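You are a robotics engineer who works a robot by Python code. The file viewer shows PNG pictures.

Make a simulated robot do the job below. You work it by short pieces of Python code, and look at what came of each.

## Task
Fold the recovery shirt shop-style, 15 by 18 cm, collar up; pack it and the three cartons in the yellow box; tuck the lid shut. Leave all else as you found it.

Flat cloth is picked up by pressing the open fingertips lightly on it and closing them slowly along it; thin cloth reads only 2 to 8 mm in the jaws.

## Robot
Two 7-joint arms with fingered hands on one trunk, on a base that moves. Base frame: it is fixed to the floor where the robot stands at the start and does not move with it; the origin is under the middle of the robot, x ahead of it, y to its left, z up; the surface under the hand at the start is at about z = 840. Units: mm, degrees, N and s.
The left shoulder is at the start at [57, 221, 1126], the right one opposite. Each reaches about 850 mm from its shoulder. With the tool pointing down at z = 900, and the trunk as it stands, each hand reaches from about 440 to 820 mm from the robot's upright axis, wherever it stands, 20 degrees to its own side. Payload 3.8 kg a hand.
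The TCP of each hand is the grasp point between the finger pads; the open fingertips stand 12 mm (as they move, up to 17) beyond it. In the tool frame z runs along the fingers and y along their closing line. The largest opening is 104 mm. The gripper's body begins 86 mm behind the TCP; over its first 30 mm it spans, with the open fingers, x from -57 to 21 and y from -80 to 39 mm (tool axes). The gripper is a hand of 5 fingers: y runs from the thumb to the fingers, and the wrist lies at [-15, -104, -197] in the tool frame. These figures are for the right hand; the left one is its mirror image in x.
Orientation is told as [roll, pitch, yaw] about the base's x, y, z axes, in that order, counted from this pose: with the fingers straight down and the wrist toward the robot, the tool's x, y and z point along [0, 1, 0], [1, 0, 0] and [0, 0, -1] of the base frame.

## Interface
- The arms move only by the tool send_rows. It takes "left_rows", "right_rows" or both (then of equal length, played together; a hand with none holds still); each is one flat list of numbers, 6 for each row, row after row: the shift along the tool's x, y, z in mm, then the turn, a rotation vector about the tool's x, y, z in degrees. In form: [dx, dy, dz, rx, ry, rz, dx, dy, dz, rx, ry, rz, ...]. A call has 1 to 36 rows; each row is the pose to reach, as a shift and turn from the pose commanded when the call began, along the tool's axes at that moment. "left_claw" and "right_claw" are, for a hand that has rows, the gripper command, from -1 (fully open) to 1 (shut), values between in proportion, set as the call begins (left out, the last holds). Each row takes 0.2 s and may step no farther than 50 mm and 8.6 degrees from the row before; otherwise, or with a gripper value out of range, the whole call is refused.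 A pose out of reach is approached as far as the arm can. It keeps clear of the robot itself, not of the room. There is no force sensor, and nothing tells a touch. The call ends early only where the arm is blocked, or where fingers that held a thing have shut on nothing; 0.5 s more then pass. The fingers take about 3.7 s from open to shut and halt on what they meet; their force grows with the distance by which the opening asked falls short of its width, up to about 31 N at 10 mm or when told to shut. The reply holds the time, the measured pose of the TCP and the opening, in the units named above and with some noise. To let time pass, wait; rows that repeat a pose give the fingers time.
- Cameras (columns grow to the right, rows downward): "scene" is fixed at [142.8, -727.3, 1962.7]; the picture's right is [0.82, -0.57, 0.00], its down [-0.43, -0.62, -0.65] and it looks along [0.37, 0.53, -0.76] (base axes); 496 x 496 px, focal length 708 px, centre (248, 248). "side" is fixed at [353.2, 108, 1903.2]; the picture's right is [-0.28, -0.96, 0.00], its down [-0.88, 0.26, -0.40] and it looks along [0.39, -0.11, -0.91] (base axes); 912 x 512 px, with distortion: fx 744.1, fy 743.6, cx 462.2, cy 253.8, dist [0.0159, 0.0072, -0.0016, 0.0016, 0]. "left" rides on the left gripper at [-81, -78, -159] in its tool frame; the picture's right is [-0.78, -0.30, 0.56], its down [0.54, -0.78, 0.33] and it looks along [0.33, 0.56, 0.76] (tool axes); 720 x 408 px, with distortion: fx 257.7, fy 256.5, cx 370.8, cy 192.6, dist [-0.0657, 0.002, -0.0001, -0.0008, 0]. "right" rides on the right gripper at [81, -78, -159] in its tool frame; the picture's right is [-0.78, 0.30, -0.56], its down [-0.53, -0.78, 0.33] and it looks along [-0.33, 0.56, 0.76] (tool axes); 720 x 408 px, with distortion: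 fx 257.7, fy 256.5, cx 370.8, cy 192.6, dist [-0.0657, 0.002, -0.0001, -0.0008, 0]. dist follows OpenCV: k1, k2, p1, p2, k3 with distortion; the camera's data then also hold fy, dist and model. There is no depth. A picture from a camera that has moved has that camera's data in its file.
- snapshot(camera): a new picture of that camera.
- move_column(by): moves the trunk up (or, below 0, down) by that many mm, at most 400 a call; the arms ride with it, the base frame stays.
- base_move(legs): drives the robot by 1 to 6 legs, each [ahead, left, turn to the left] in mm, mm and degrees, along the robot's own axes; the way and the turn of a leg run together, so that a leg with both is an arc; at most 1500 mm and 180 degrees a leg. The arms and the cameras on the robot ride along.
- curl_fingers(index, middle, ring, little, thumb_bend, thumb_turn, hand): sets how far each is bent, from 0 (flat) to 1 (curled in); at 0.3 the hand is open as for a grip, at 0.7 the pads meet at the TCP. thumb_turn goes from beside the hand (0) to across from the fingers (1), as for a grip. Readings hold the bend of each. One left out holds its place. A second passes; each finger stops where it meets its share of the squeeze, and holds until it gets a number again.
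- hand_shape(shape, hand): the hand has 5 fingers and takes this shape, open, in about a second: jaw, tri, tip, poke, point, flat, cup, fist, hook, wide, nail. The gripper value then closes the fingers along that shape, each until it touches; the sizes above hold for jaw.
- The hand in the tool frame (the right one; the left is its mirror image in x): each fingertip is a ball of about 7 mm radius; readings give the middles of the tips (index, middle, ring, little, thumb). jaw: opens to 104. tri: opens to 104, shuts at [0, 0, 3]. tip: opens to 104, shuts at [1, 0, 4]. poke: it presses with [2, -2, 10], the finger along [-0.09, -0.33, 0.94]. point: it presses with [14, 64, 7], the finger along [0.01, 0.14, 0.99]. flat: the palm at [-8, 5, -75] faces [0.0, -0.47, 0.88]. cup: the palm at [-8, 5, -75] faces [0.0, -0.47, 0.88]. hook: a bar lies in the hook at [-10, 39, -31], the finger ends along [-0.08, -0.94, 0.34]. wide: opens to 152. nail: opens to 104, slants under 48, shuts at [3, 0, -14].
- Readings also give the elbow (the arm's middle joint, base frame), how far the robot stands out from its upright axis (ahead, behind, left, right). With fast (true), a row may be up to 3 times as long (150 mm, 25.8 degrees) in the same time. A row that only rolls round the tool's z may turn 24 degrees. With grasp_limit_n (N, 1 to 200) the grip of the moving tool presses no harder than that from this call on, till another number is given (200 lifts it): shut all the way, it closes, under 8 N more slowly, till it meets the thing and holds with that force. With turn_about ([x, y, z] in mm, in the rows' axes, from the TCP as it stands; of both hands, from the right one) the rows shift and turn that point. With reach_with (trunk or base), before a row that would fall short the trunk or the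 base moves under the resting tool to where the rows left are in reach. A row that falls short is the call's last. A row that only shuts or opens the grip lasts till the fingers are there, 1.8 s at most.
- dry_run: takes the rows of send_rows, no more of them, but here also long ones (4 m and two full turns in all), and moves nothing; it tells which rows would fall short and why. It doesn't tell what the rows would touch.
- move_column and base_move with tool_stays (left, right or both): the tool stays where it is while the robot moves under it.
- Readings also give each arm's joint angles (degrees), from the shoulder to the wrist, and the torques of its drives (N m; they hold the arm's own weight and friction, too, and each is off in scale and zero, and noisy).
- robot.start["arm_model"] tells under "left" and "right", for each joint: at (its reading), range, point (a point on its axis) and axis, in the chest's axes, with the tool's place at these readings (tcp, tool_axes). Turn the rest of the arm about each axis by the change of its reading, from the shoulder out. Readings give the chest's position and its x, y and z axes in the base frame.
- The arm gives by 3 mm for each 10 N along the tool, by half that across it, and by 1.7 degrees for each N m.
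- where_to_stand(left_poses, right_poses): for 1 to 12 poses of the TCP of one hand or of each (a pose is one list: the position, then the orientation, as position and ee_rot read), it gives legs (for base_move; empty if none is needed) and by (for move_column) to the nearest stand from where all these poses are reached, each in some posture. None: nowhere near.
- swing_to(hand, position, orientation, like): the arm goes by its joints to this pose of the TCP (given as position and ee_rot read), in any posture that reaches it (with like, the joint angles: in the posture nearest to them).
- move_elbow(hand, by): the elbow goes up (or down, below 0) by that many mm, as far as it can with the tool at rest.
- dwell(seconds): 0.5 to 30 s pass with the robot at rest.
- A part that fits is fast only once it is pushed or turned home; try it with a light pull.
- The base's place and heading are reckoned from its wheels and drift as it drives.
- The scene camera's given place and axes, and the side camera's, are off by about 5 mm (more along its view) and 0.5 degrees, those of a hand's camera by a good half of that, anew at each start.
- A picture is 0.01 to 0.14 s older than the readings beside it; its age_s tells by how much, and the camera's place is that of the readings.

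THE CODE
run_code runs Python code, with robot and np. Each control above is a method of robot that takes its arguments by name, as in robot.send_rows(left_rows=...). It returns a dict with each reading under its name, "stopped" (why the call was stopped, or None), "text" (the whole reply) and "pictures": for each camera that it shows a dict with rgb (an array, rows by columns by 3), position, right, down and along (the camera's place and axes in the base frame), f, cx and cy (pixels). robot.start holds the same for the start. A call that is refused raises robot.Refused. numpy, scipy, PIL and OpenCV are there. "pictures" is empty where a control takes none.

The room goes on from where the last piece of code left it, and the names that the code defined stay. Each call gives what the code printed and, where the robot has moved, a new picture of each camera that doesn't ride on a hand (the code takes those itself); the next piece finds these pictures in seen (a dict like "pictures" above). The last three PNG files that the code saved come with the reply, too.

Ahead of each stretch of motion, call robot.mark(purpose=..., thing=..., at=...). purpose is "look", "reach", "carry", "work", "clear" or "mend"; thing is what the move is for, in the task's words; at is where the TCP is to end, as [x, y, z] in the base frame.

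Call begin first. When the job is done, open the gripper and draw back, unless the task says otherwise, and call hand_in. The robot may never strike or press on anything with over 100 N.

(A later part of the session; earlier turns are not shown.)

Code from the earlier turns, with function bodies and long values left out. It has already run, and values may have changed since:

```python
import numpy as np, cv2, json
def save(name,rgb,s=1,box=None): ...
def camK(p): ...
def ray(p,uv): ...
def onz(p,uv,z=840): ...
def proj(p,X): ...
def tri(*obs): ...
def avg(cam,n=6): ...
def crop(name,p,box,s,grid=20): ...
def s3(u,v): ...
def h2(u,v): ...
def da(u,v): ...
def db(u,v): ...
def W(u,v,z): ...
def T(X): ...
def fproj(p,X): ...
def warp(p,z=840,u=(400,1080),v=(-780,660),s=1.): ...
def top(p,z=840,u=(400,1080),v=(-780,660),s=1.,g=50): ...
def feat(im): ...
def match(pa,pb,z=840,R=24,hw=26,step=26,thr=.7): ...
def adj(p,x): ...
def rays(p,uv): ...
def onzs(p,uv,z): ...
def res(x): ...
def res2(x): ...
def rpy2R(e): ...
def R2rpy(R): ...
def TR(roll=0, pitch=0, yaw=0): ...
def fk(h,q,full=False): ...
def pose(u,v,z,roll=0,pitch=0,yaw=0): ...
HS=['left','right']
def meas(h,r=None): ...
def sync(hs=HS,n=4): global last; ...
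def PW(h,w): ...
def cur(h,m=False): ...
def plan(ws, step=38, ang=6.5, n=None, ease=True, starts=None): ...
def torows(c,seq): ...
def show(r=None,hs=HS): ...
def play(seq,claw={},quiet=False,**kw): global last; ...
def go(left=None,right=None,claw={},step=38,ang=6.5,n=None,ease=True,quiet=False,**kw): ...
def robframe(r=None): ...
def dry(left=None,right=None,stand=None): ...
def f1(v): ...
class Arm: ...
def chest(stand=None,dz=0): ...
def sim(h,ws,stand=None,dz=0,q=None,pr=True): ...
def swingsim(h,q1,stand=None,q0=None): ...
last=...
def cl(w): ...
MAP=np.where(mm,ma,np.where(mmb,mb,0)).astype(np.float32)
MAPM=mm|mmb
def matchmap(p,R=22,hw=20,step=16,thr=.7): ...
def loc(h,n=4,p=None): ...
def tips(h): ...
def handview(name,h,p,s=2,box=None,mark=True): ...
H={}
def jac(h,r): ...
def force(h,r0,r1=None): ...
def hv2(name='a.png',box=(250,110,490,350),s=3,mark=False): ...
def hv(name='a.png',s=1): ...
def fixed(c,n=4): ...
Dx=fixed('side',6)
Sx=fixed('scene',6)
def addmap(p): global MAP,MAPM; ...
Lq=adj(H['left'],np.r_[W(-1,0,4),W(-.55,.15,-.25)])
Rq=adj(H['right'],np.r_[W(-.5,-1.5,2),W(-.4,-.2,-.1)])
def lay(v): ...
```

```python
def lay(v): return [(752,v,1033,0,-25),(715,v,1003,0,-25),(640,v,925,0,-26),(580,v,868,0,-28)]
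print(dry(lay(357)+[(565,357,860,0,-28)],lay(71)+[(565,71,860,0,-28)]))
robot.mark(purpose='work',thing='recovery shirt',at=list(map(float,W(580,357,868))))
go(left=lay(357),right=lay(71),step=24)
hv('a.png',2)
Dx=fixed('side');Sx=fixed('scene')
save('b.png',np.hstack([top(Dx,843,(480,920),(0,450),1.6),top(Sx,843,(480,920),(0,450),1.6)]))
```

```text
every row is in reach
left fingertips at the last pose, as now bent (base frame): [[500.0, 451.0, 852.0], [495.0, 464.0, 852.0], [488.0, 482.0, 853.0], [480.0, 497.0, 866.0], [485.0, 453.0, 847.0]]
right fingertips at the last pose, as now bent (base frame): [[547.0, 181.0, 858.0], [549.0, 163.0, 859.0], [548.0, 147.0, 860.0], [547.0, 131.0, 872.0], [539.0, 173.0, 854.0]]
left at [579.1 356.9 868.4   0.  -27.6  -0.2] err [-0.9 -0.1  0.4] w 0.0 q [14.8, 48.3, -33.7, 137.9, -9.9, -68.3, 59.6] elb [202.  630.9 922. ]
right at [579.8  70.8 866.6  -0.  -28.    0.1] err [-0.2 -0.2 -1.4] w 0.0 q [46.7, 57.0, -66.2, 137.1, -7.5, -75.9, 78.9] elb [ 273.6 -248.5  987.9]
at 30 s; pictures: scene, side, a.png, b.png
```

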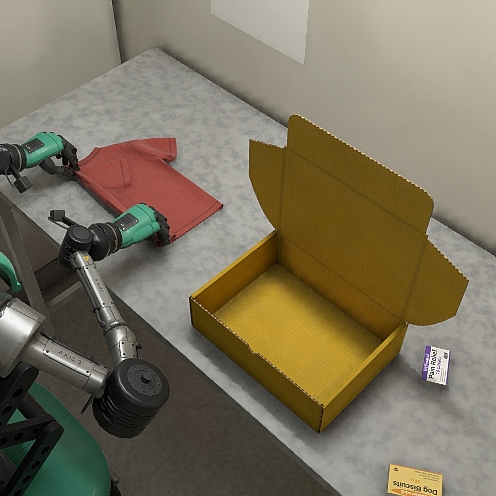

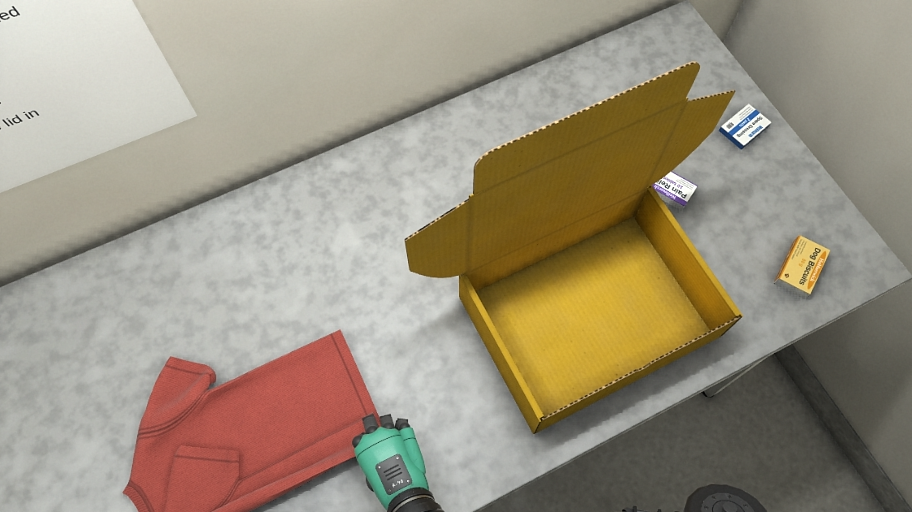

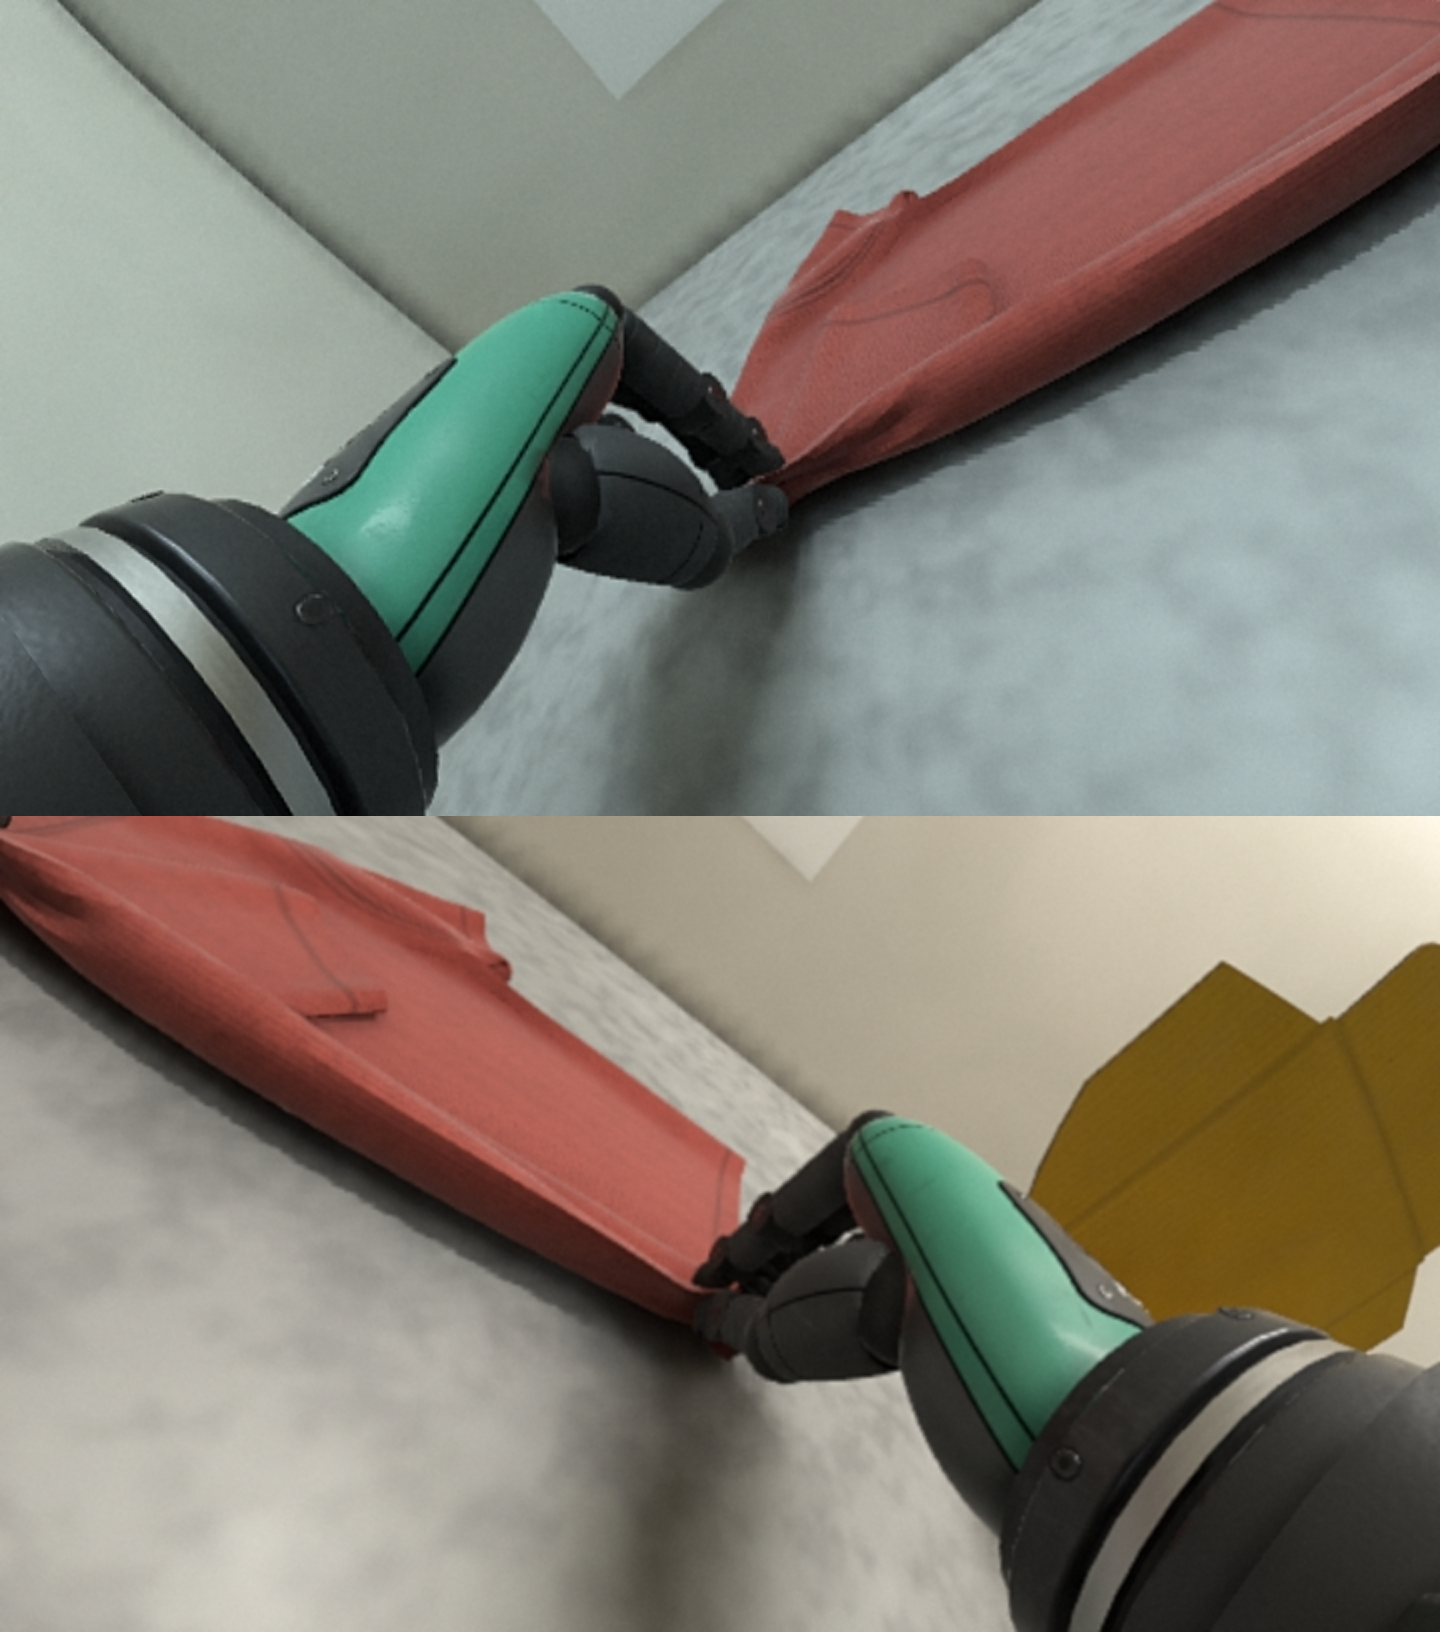

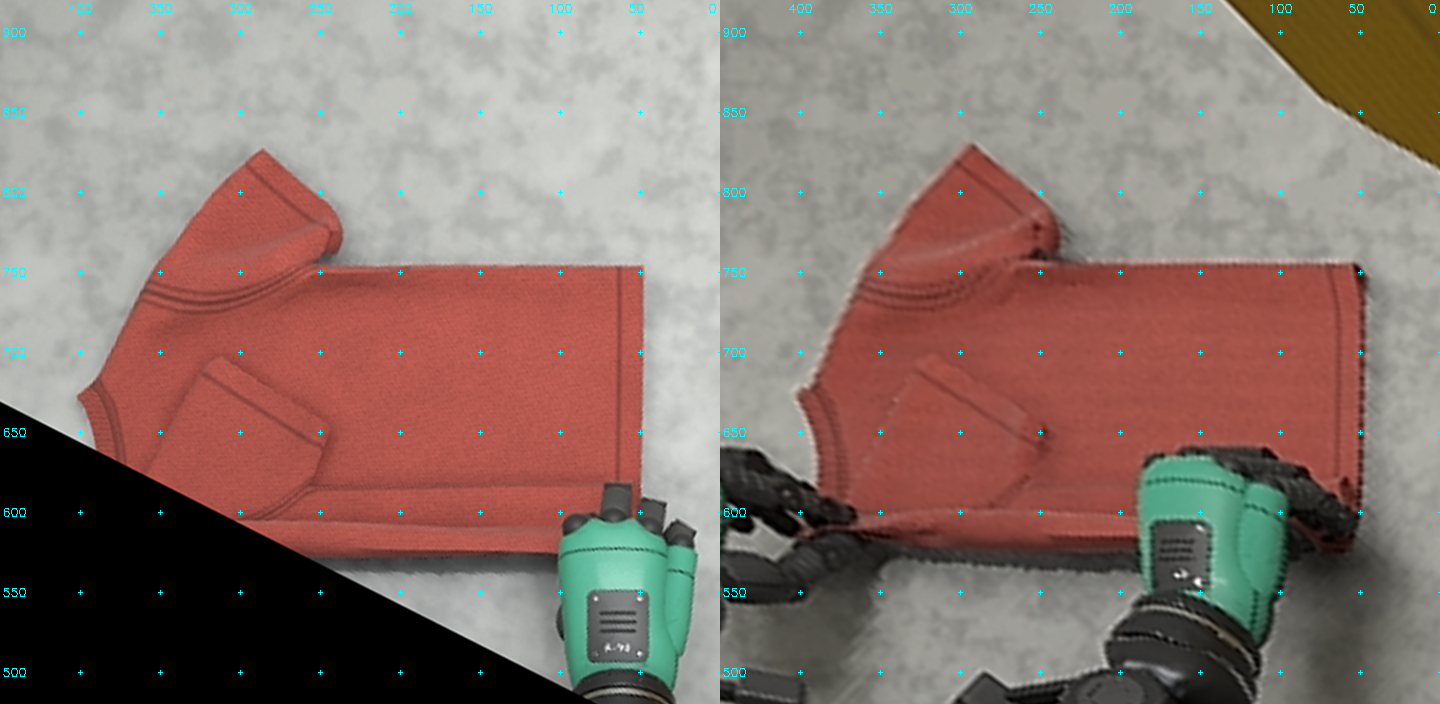

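```python
go(left=[(570,357,863,0,-28)],right=[(570,71,863,0,-28)],n=2,quiet=True)
robot.mark(purpose='clear',thing='recovery shirt',at=list(map(float,W(570,357,910))))
go(left=[(566,357,867,0,-28)],right=[(566,71,867,0,-28)],claw={'left':cl(36),'right':cl(36)},n=6,ease=False)
hv2('a.png')
go(left=[(566,357,885,0,-26),(610,350,930,0,-15)],right=[(566,71,885,0,-26),(610,71,930,0,-15)],step=28)
hv('b.png',2)
def tops(name,z=843,u=(480,880),v=(0,450),s=1.6):
    global Dx,Sx
    Dx=fixed('side');Sx=fixed('scene')
    save(name,np.hstack([top(Dx,z,u,v,s),top(Sx,z,u,v,s)]))
tops('c.png')
```

```text
left at [564.9 357.5 867.4   0.  -28.2   0.2] err [-1.1  0.5  0.4] w 36.5 q [11.7, 49.3, -33.6, 140.2, -13.0, -68.7, 61.3] elb [190.9 635.1 924.1]
right at [566.3  70.6 865.2   0.1 -28.1   0.1] err [ 0.3 -0.4 -1.8] w 35.0 q [46.6, 58.4, -68.1, 139.3, -9.0, -77.1, 80.4] elb [ 268.8 -252.8  992.1]
left at [608.8 350.3 930.3  -0.2 -14.9   0.1] err [-1.2  0.3  0.3] w 36.2 q [36.2, 39.3, -30.8, 131.8, 15.9, -88.7, 46.2] elb [286.5 597.1 926.9]
right at [609.3  70.3 929.8  -0.1 -15.2   0.2] err [-0.7 -0.7 -0.2] w 35.0 q [60.6, 51.3, -56.2, 131.1, 25.0, -84.8, 64.8] elb [ 321.7 -230.9 1012. ]
at 34 s; pictures: scene, side, a.png, b.png, c.png
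```

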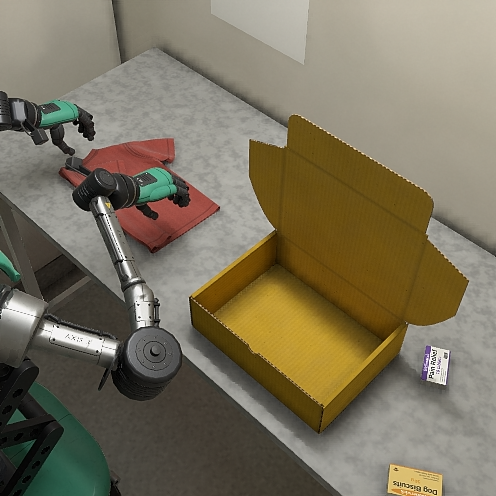

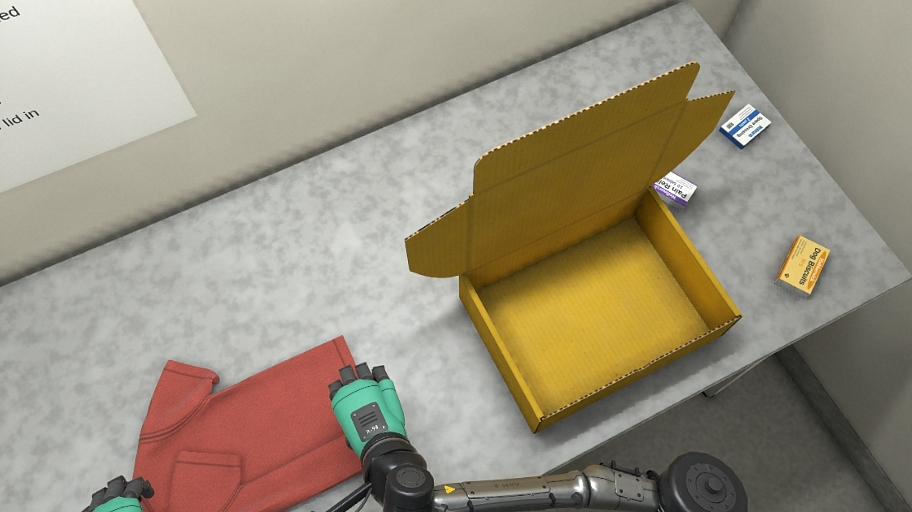

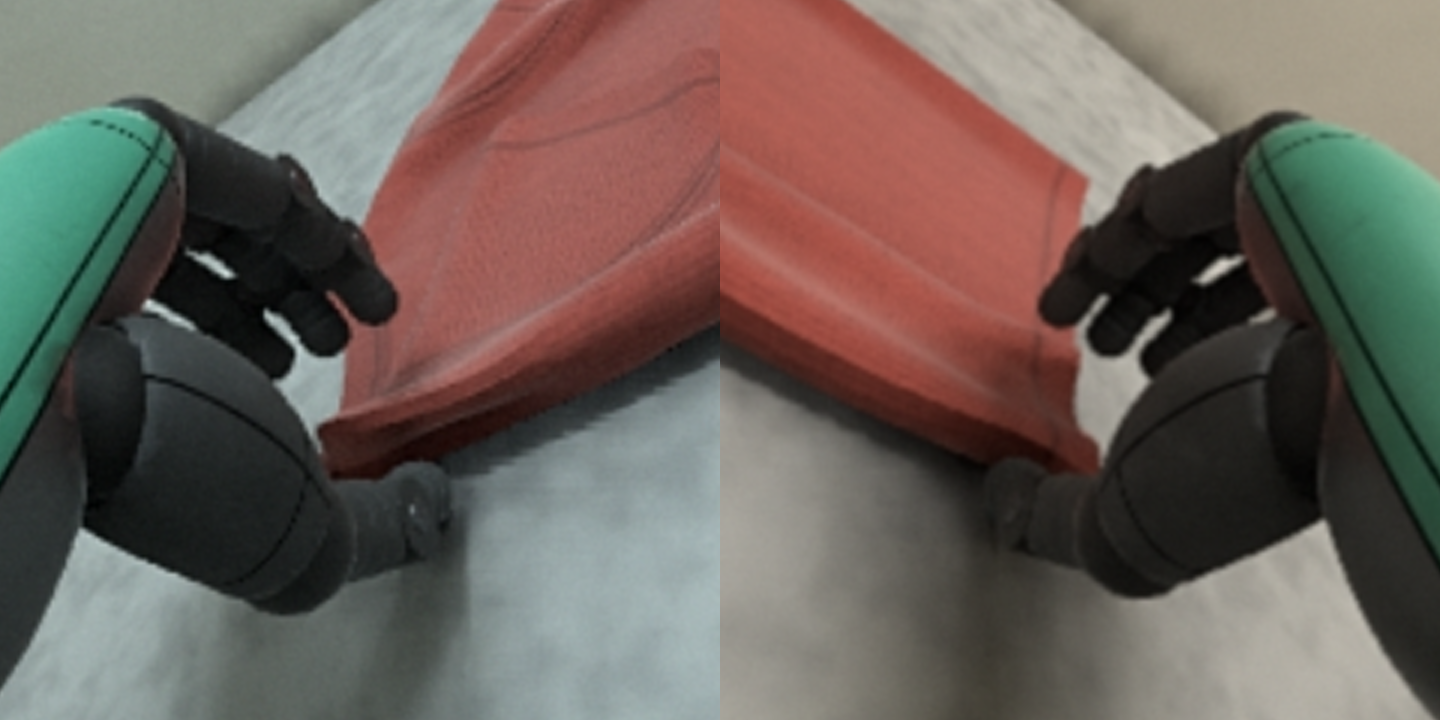

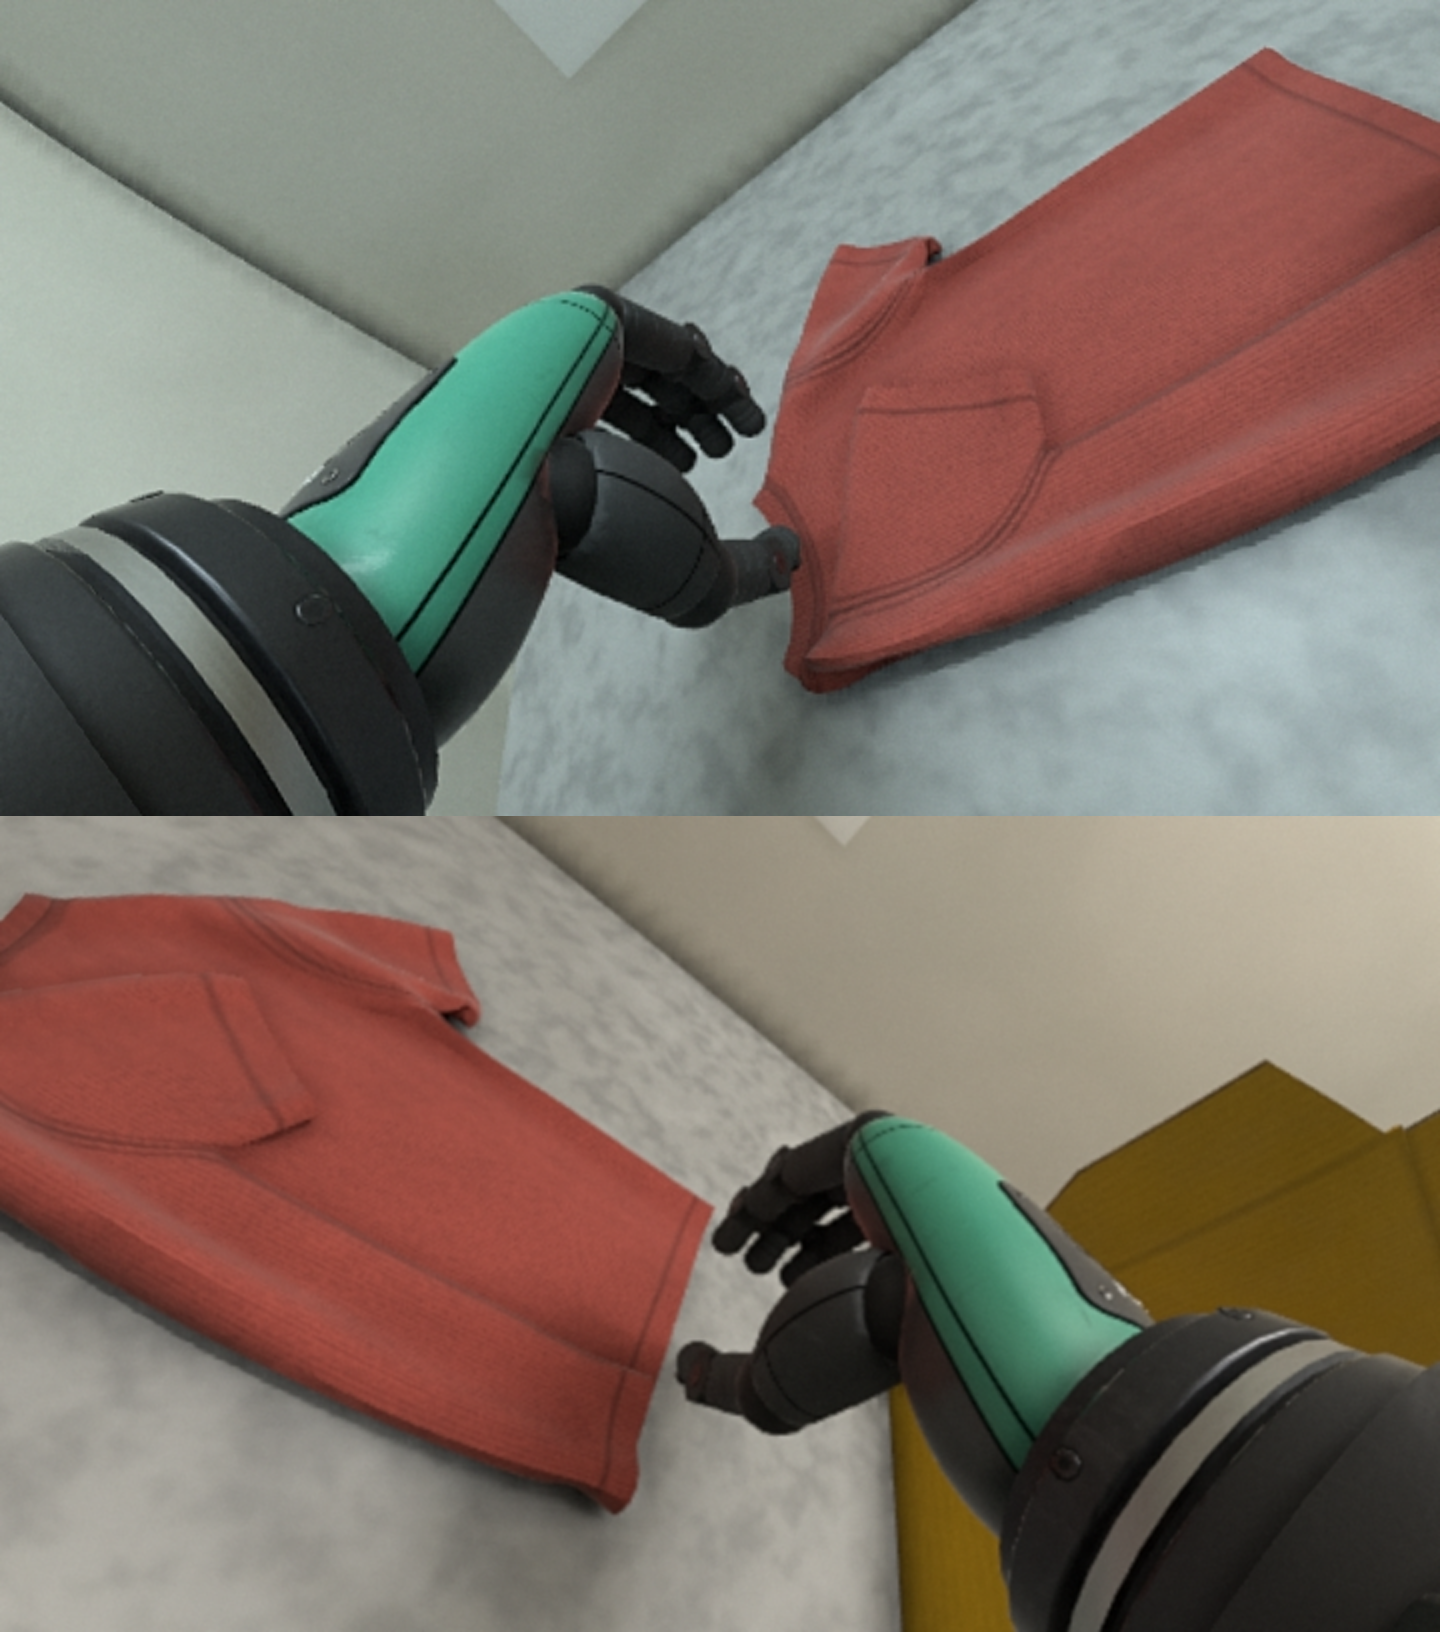

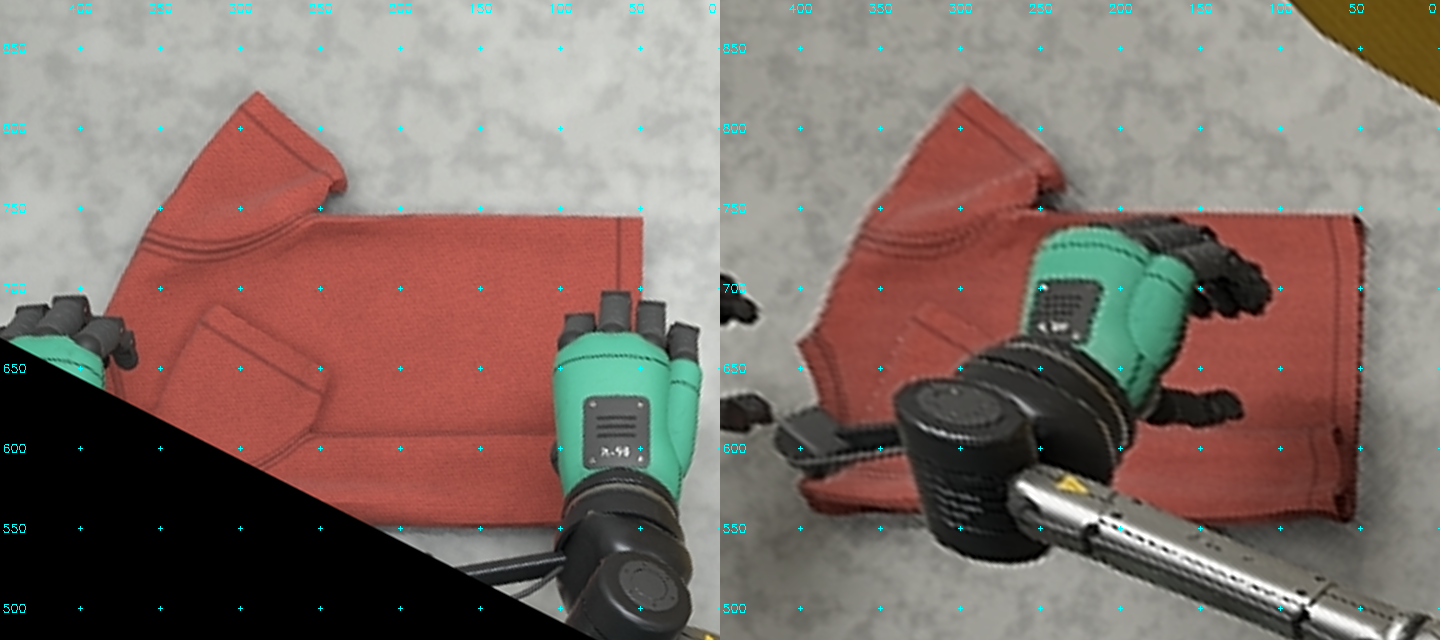

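```python
HL={}
for h in HS: HL[h],_=loc(h,p=H[h])
save('a.png',np.vstack([top(HL['left'],848,(500,850),(20,440),2.5,25),top(HL['right'],848,(500,850),(20,440),2.5,25)]))
crop('b.png',Sx,(50,130,230,260),7,10)
```

```text
left n 220 res 0.15 cam shift [0.4 3.  1.8] rot [-0.66, 0.23, -0.07] tcp true-told [-0.1  1.3  0.4]
right n 248 res 0.24 cam shift [-0.4 -1.4  2.5] rot [-0.36, -0.1, -0.04] tcp true-told [-0.3 -2.3  3.3]
at 34 s; pictures: a.png, b.png
```

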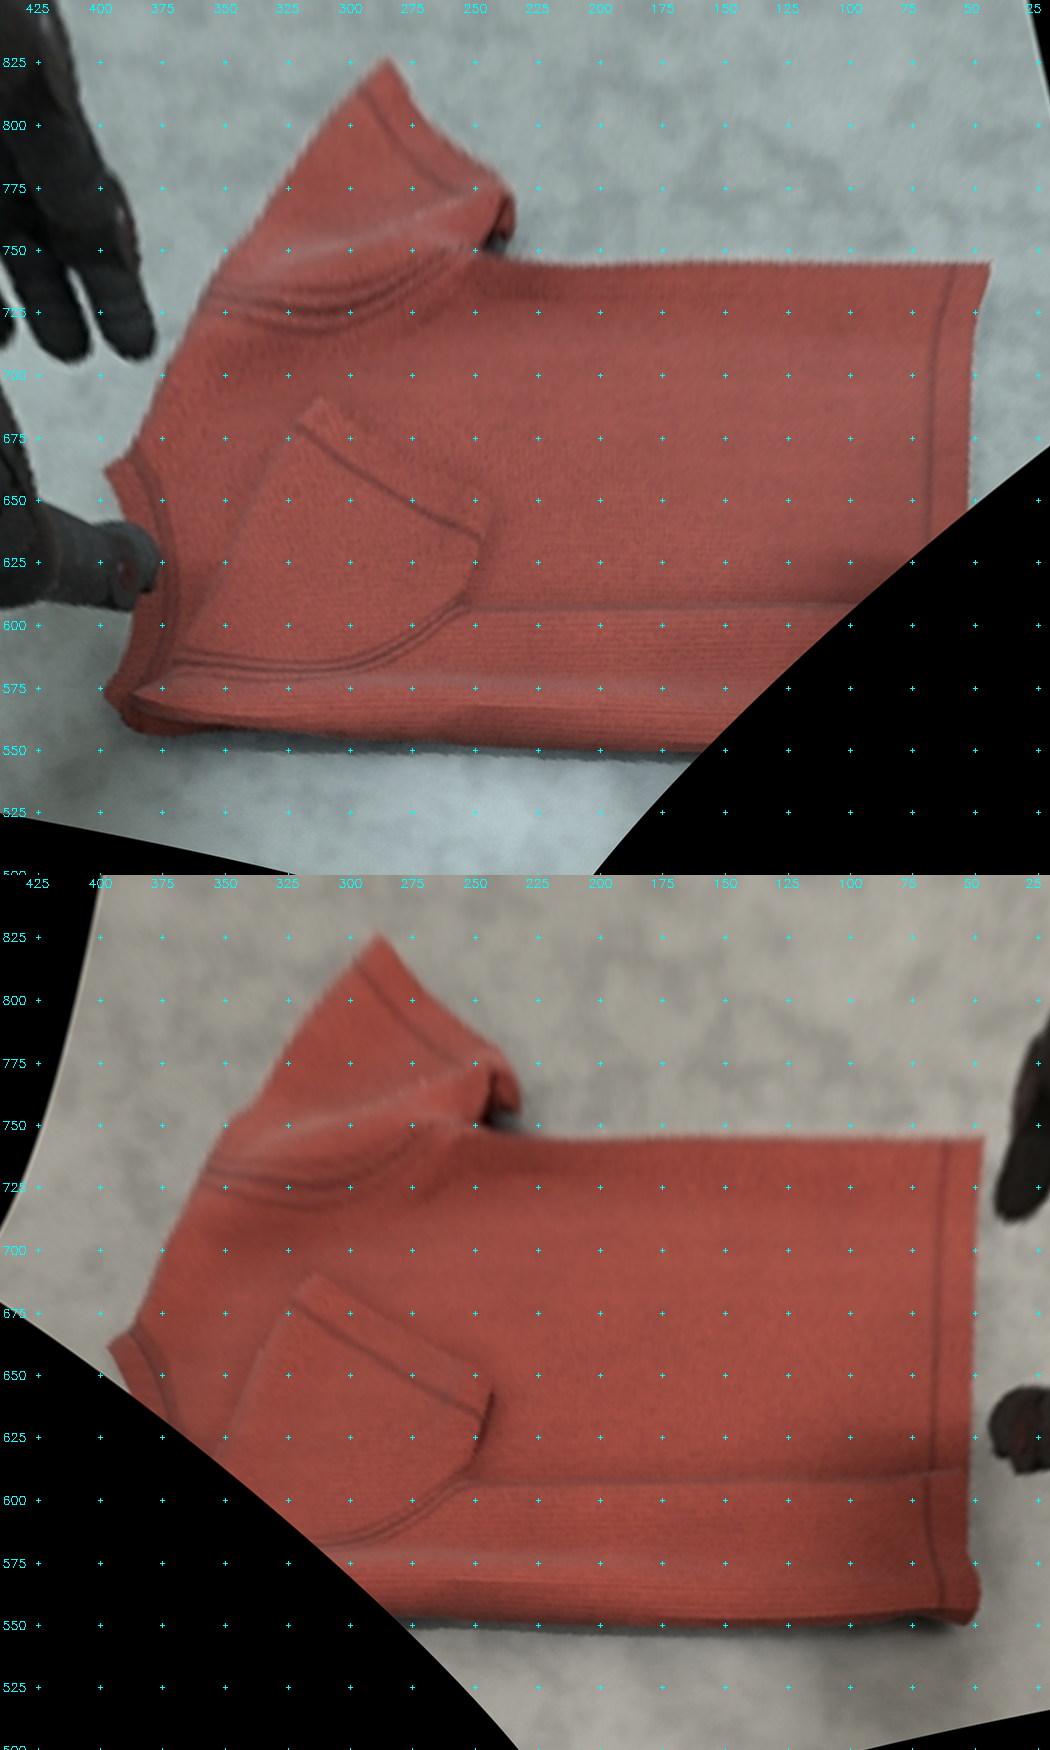

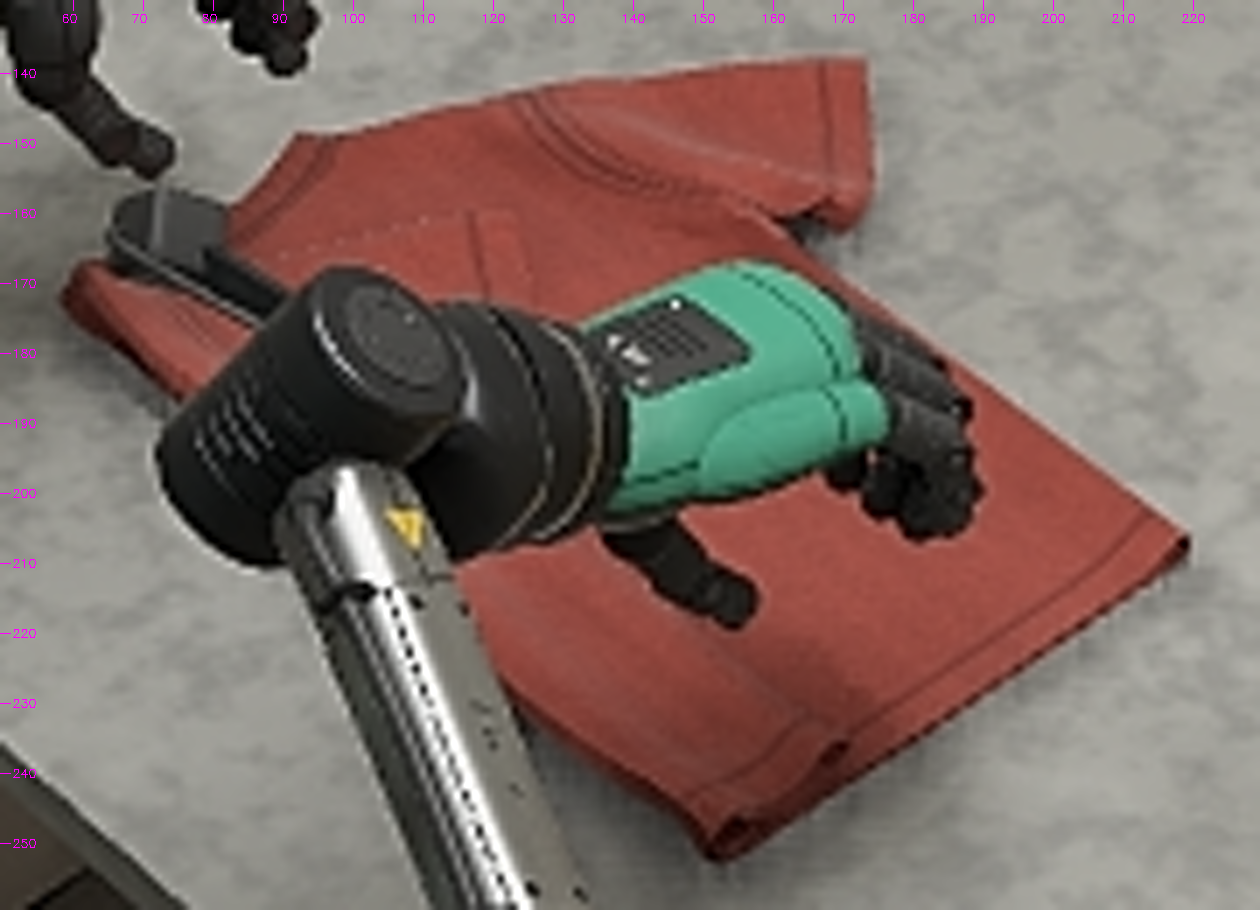

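```python
robot.mark(purpose='reach',thing='recovery shirt',at=list(map(float,W(806,288,870))))
go(left=[(760,305,915,0,-4,-15),(806,288,868,0,0,-20)],right=[(710,69,905,0,-4,0),(738,68,868)],claw={'left':cl(20),'right':cl(20)},step=30)
ims=[]
for h in HS:
    H[h]=avg(h,4);HL[h],d=loc(h,p=H[h]);print(last[h+'_fingertips']);ims.append(handview(None,h,H[h],4,(280,140,460,330)))
save('a.png',np.hstack(ims));r0=last
```

```text
left at [805.3 288.1 868.9   0.1   0.2 -20.1] err [-0.7  0.1  0.9] w 18.7 q [68.3, 11.9, -38.7, 59.9, 35.7, -68.8, 6.5] elb [416.8 465.5 996. ]
right at [737.9  67.7 866.8   0.    0.    0. ] err [-0.1 -0.3 -1.2] w 20.3 q [69.1, 32.6, -57.8, 88.2, 37.6, -75.9, 45.5] elb [ 386.4 -155.3 1009.1]
left n 193 res 0.10 cam shift [-1.4 -1.6  5.1] rot [-0.37, 0.19, -0.43] tcp true-told [-1.5 -3.4  4.4]
[[-5.4, 16.0, 4.1], [10.9, 16.9, 3.9], [27.0, 18.2, 0.2], [42.8, 19.6, -12.4], [-0.3, -17.9, 3.4]]
right n 222 res 0.11 cam shift [-0.6 -1.3  2.3] rot [-0.4, -0.19, -0.13] tcp true-told [-0.3 -2.5  3.1]
[[6.1, 16.8, 3.7], [-10.8, 16.4, 4.2], [-26.5, 17.9, 1.2], [-43.1, 20.2, -11.7], [-0.4, -17.7, 2.5]]
at 37 s; pictures: scene, side, a.png
```

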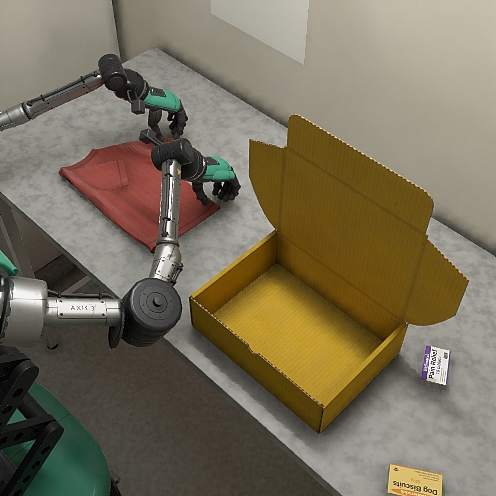

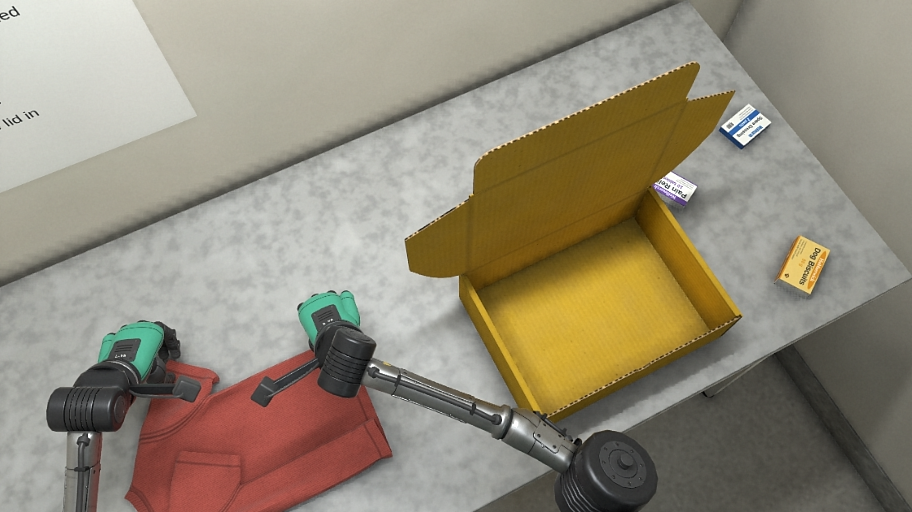

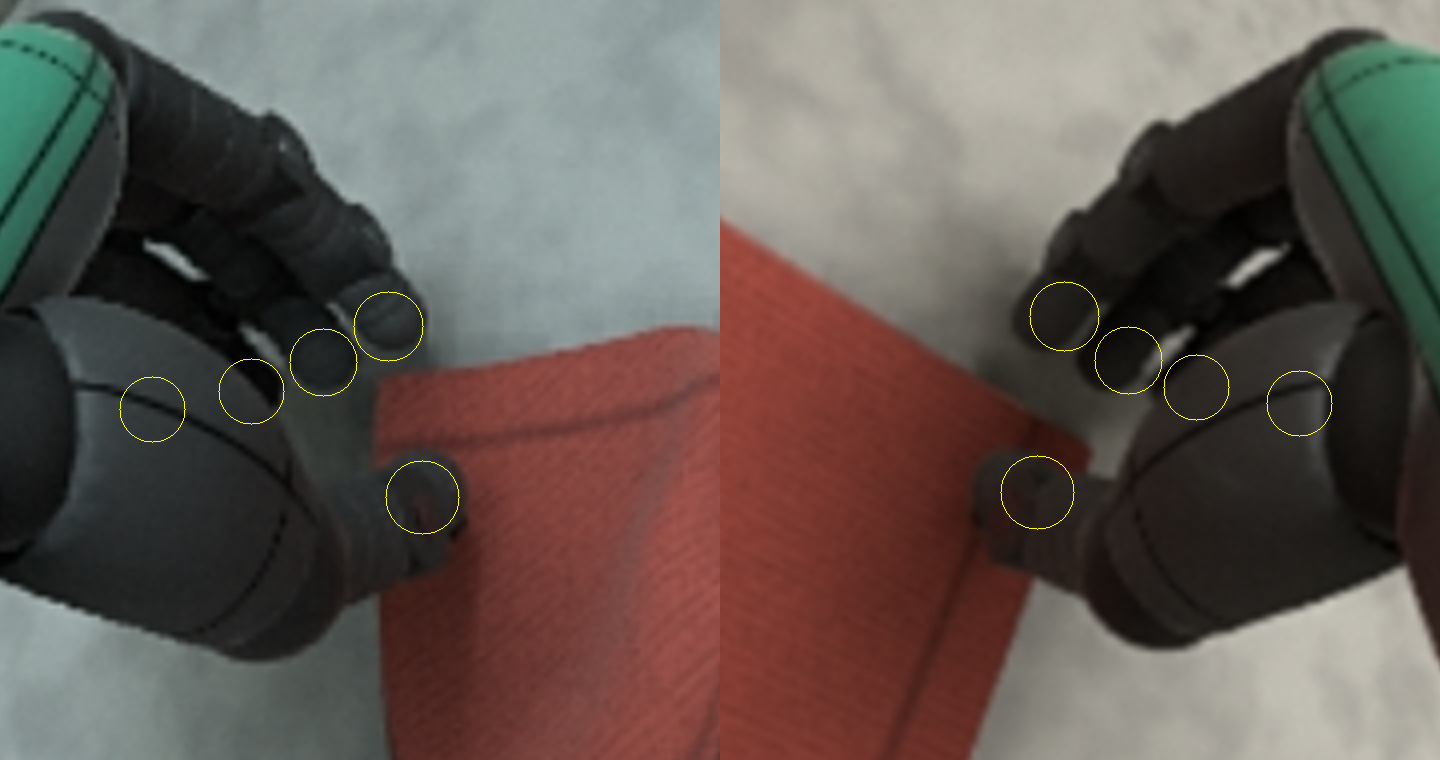

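```python
go(left=[(806,290,847,0,0,-20)],right=[(738,68,848)],step=12)
for h in HS: print(h,force(h,r0))
robot.mark(purpose='work',thing='recovery shirt',at=list(map(float,W(806,290,847))))
go(left=[(806,290,847,0,0,-20)],right=[(738,68,848)],claw={'left':1,'right':1},n=1)
for h in HS: print(h,force(h,r0),last[h+'_fingertips'])
hv2('a.png',(290,160,450,320),4);tops('b.png')
```

```text
left at [804.3 289.9 849.9   0.2   0.  -20. ] err [-1.7 -0.1  2.9] w 18.9 q [66.6, 12.0, -38.9, 59.1, 35.2, -66.4, 6.1] elb [412.9 465.2 987.7]
right at [738.   68.  851.3   0.1  -0.3   0.1] err [-0.   0.   3.3] w 20.6 q [68.6, 32.9, -59.7, 87.4, 37.2, -73.5, 46.5] elb [ 383.9 -155.8 1005.9]
left [0.3 0.1 2.5]
right [-0.2  0.   4.8]
left at [804.3 289.6 849.9   0.2  -0.1 -20. ] err [-1.7 -0.4  2.9] w 0.0 q [66.6, 12.0, -38.9, 59.2, 35.2, -66.4, 6.2] elb [412.9 465.2 987.7]
right at [738.2  68.5 851.    0.1  -0.3   0.1] err [0.2 0.5 3. ] w 0.0 q [68.6, 32.9, -59.7, 87.4, 37.1, -73.4, 46.5] elb [ 383.9 -155.8 1005.9]
left [-0.1 -1.   2.5] [[-7.0, 1.1, 3.5], [11.6, 4.3, 4.8], [27.1, 0.0, 0.0], [42.3, 1.6, -11.5], [2.9, -3.8, 3.4]]
right [1.  1.5 3.8] [[6.2, 0.6, 2.6], [-12.1, 0.1, 3.7], [-28.4, 0.2, -0.1], [-42.1, 0.8, -11.9], [-0.7, -7.5, 2.0]]
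at 40 s; pictures: scene, side, a.png, b.png
```

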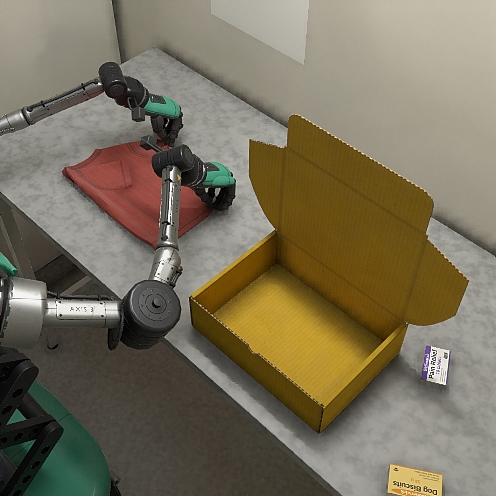

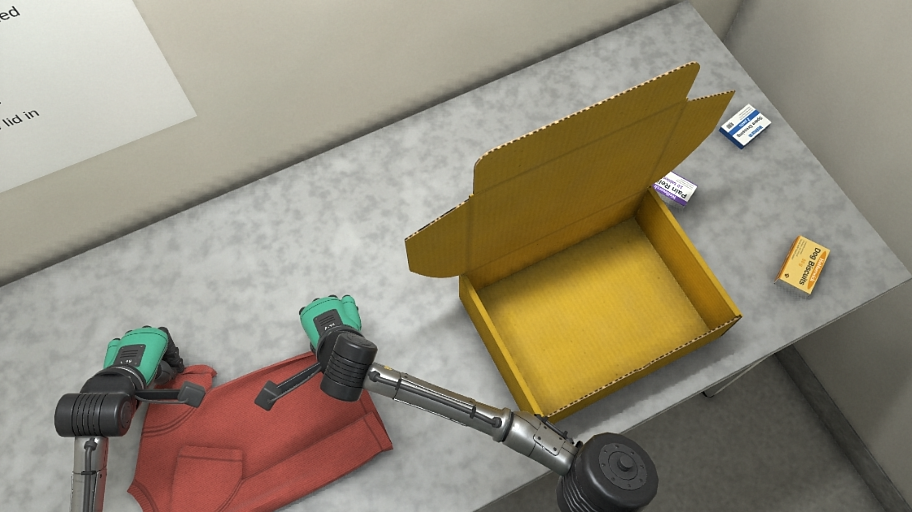

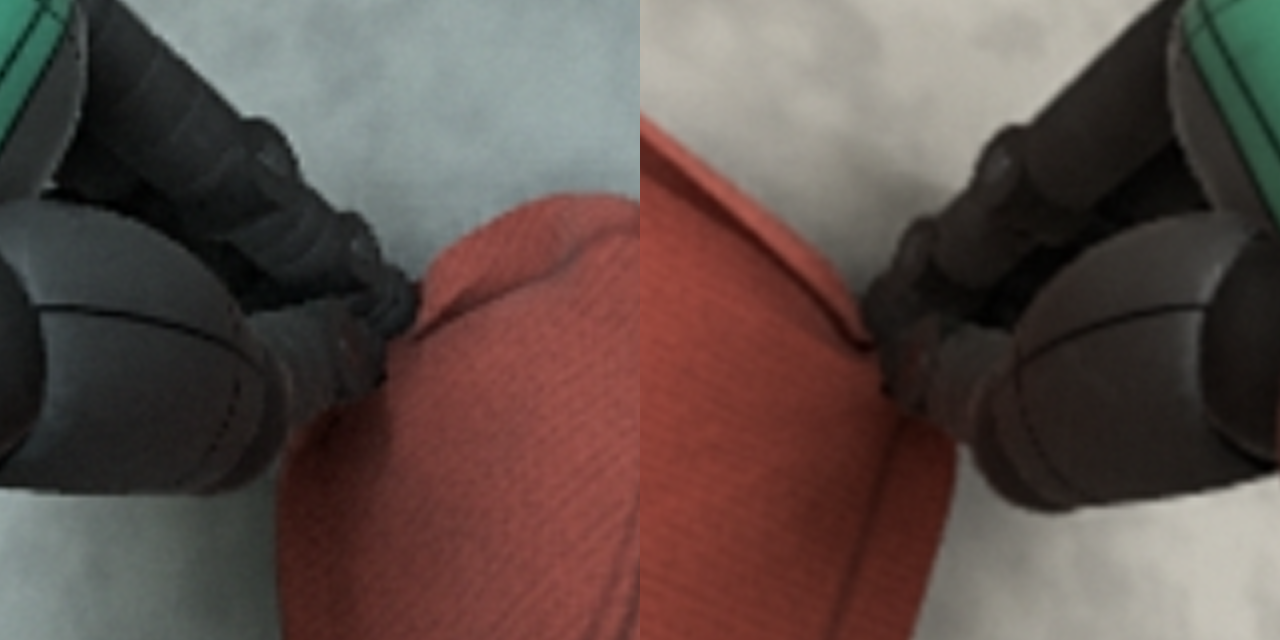

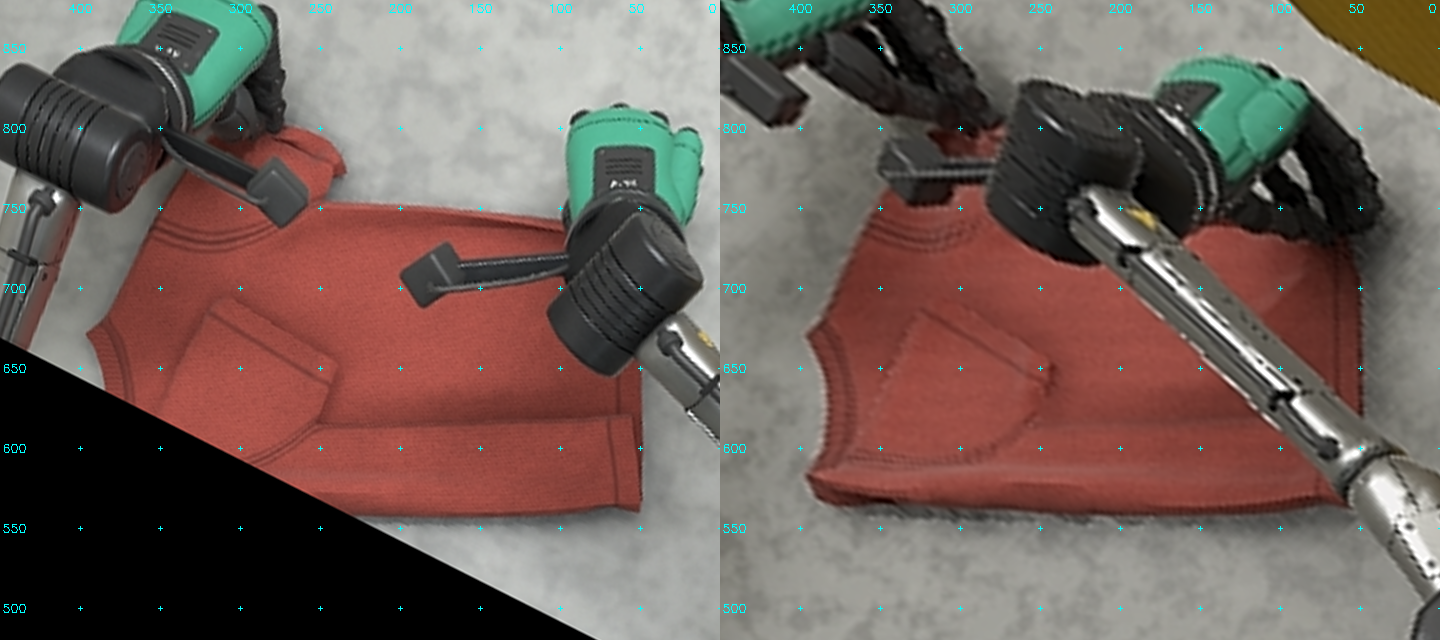

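```python
Lw=[(797,290,878,0,-3,-20),(760,290,914,0,-10,-18),(711,290,930,0,-17,-16),(662,290,906,0,-24,-14),(618,290,872,0,-30,-12)]
Rw=[(735,68,860,0,-3),(723,68,872,0,-10),(707,68,877,0,-17),(692,68,875,0,-24),(679,68,870,0,-30)]
print(dry(Lw,Rw)[:200])
robot.mark(purpose='work',thing='recovery shirt',at=list(map(float,W(618,290,872))))
go(left=Lw,right=Rw,step=22)
hv('a.png',2);tops('b.png')
```

```text
every row is in reach
left fingertips at the last pose, as now bent (base frame): [[559.0, 392.0, 864.0], [562.0, 411.0, 864.0], [557.0, 426.0, 866.0], [553.0, 441.0, 878.0], [554.0, 401.0, 862.0]]
ri
left at [617.2 290.9 872.4  -0.2 -30.1 -11.8] err [-0.8  0.9  0.4] w 0.0 q [20.8, 36.7, -35.6, 129.0, -5.3, -58.8, 45.5] elb [229.4 584.1 890. ]
right at [679.   67.5 868.3  -0.3 -30.4   0.2] err [-0.  -0.5 -1.7] w 0.0 q [52.2, 48.7, -62.7, 118.8, -3.6, -65.5, 73.5] elb [ 308.2 -220.4  978. ]
at 54 s; pictures: scene, side, a.png, b.png
```

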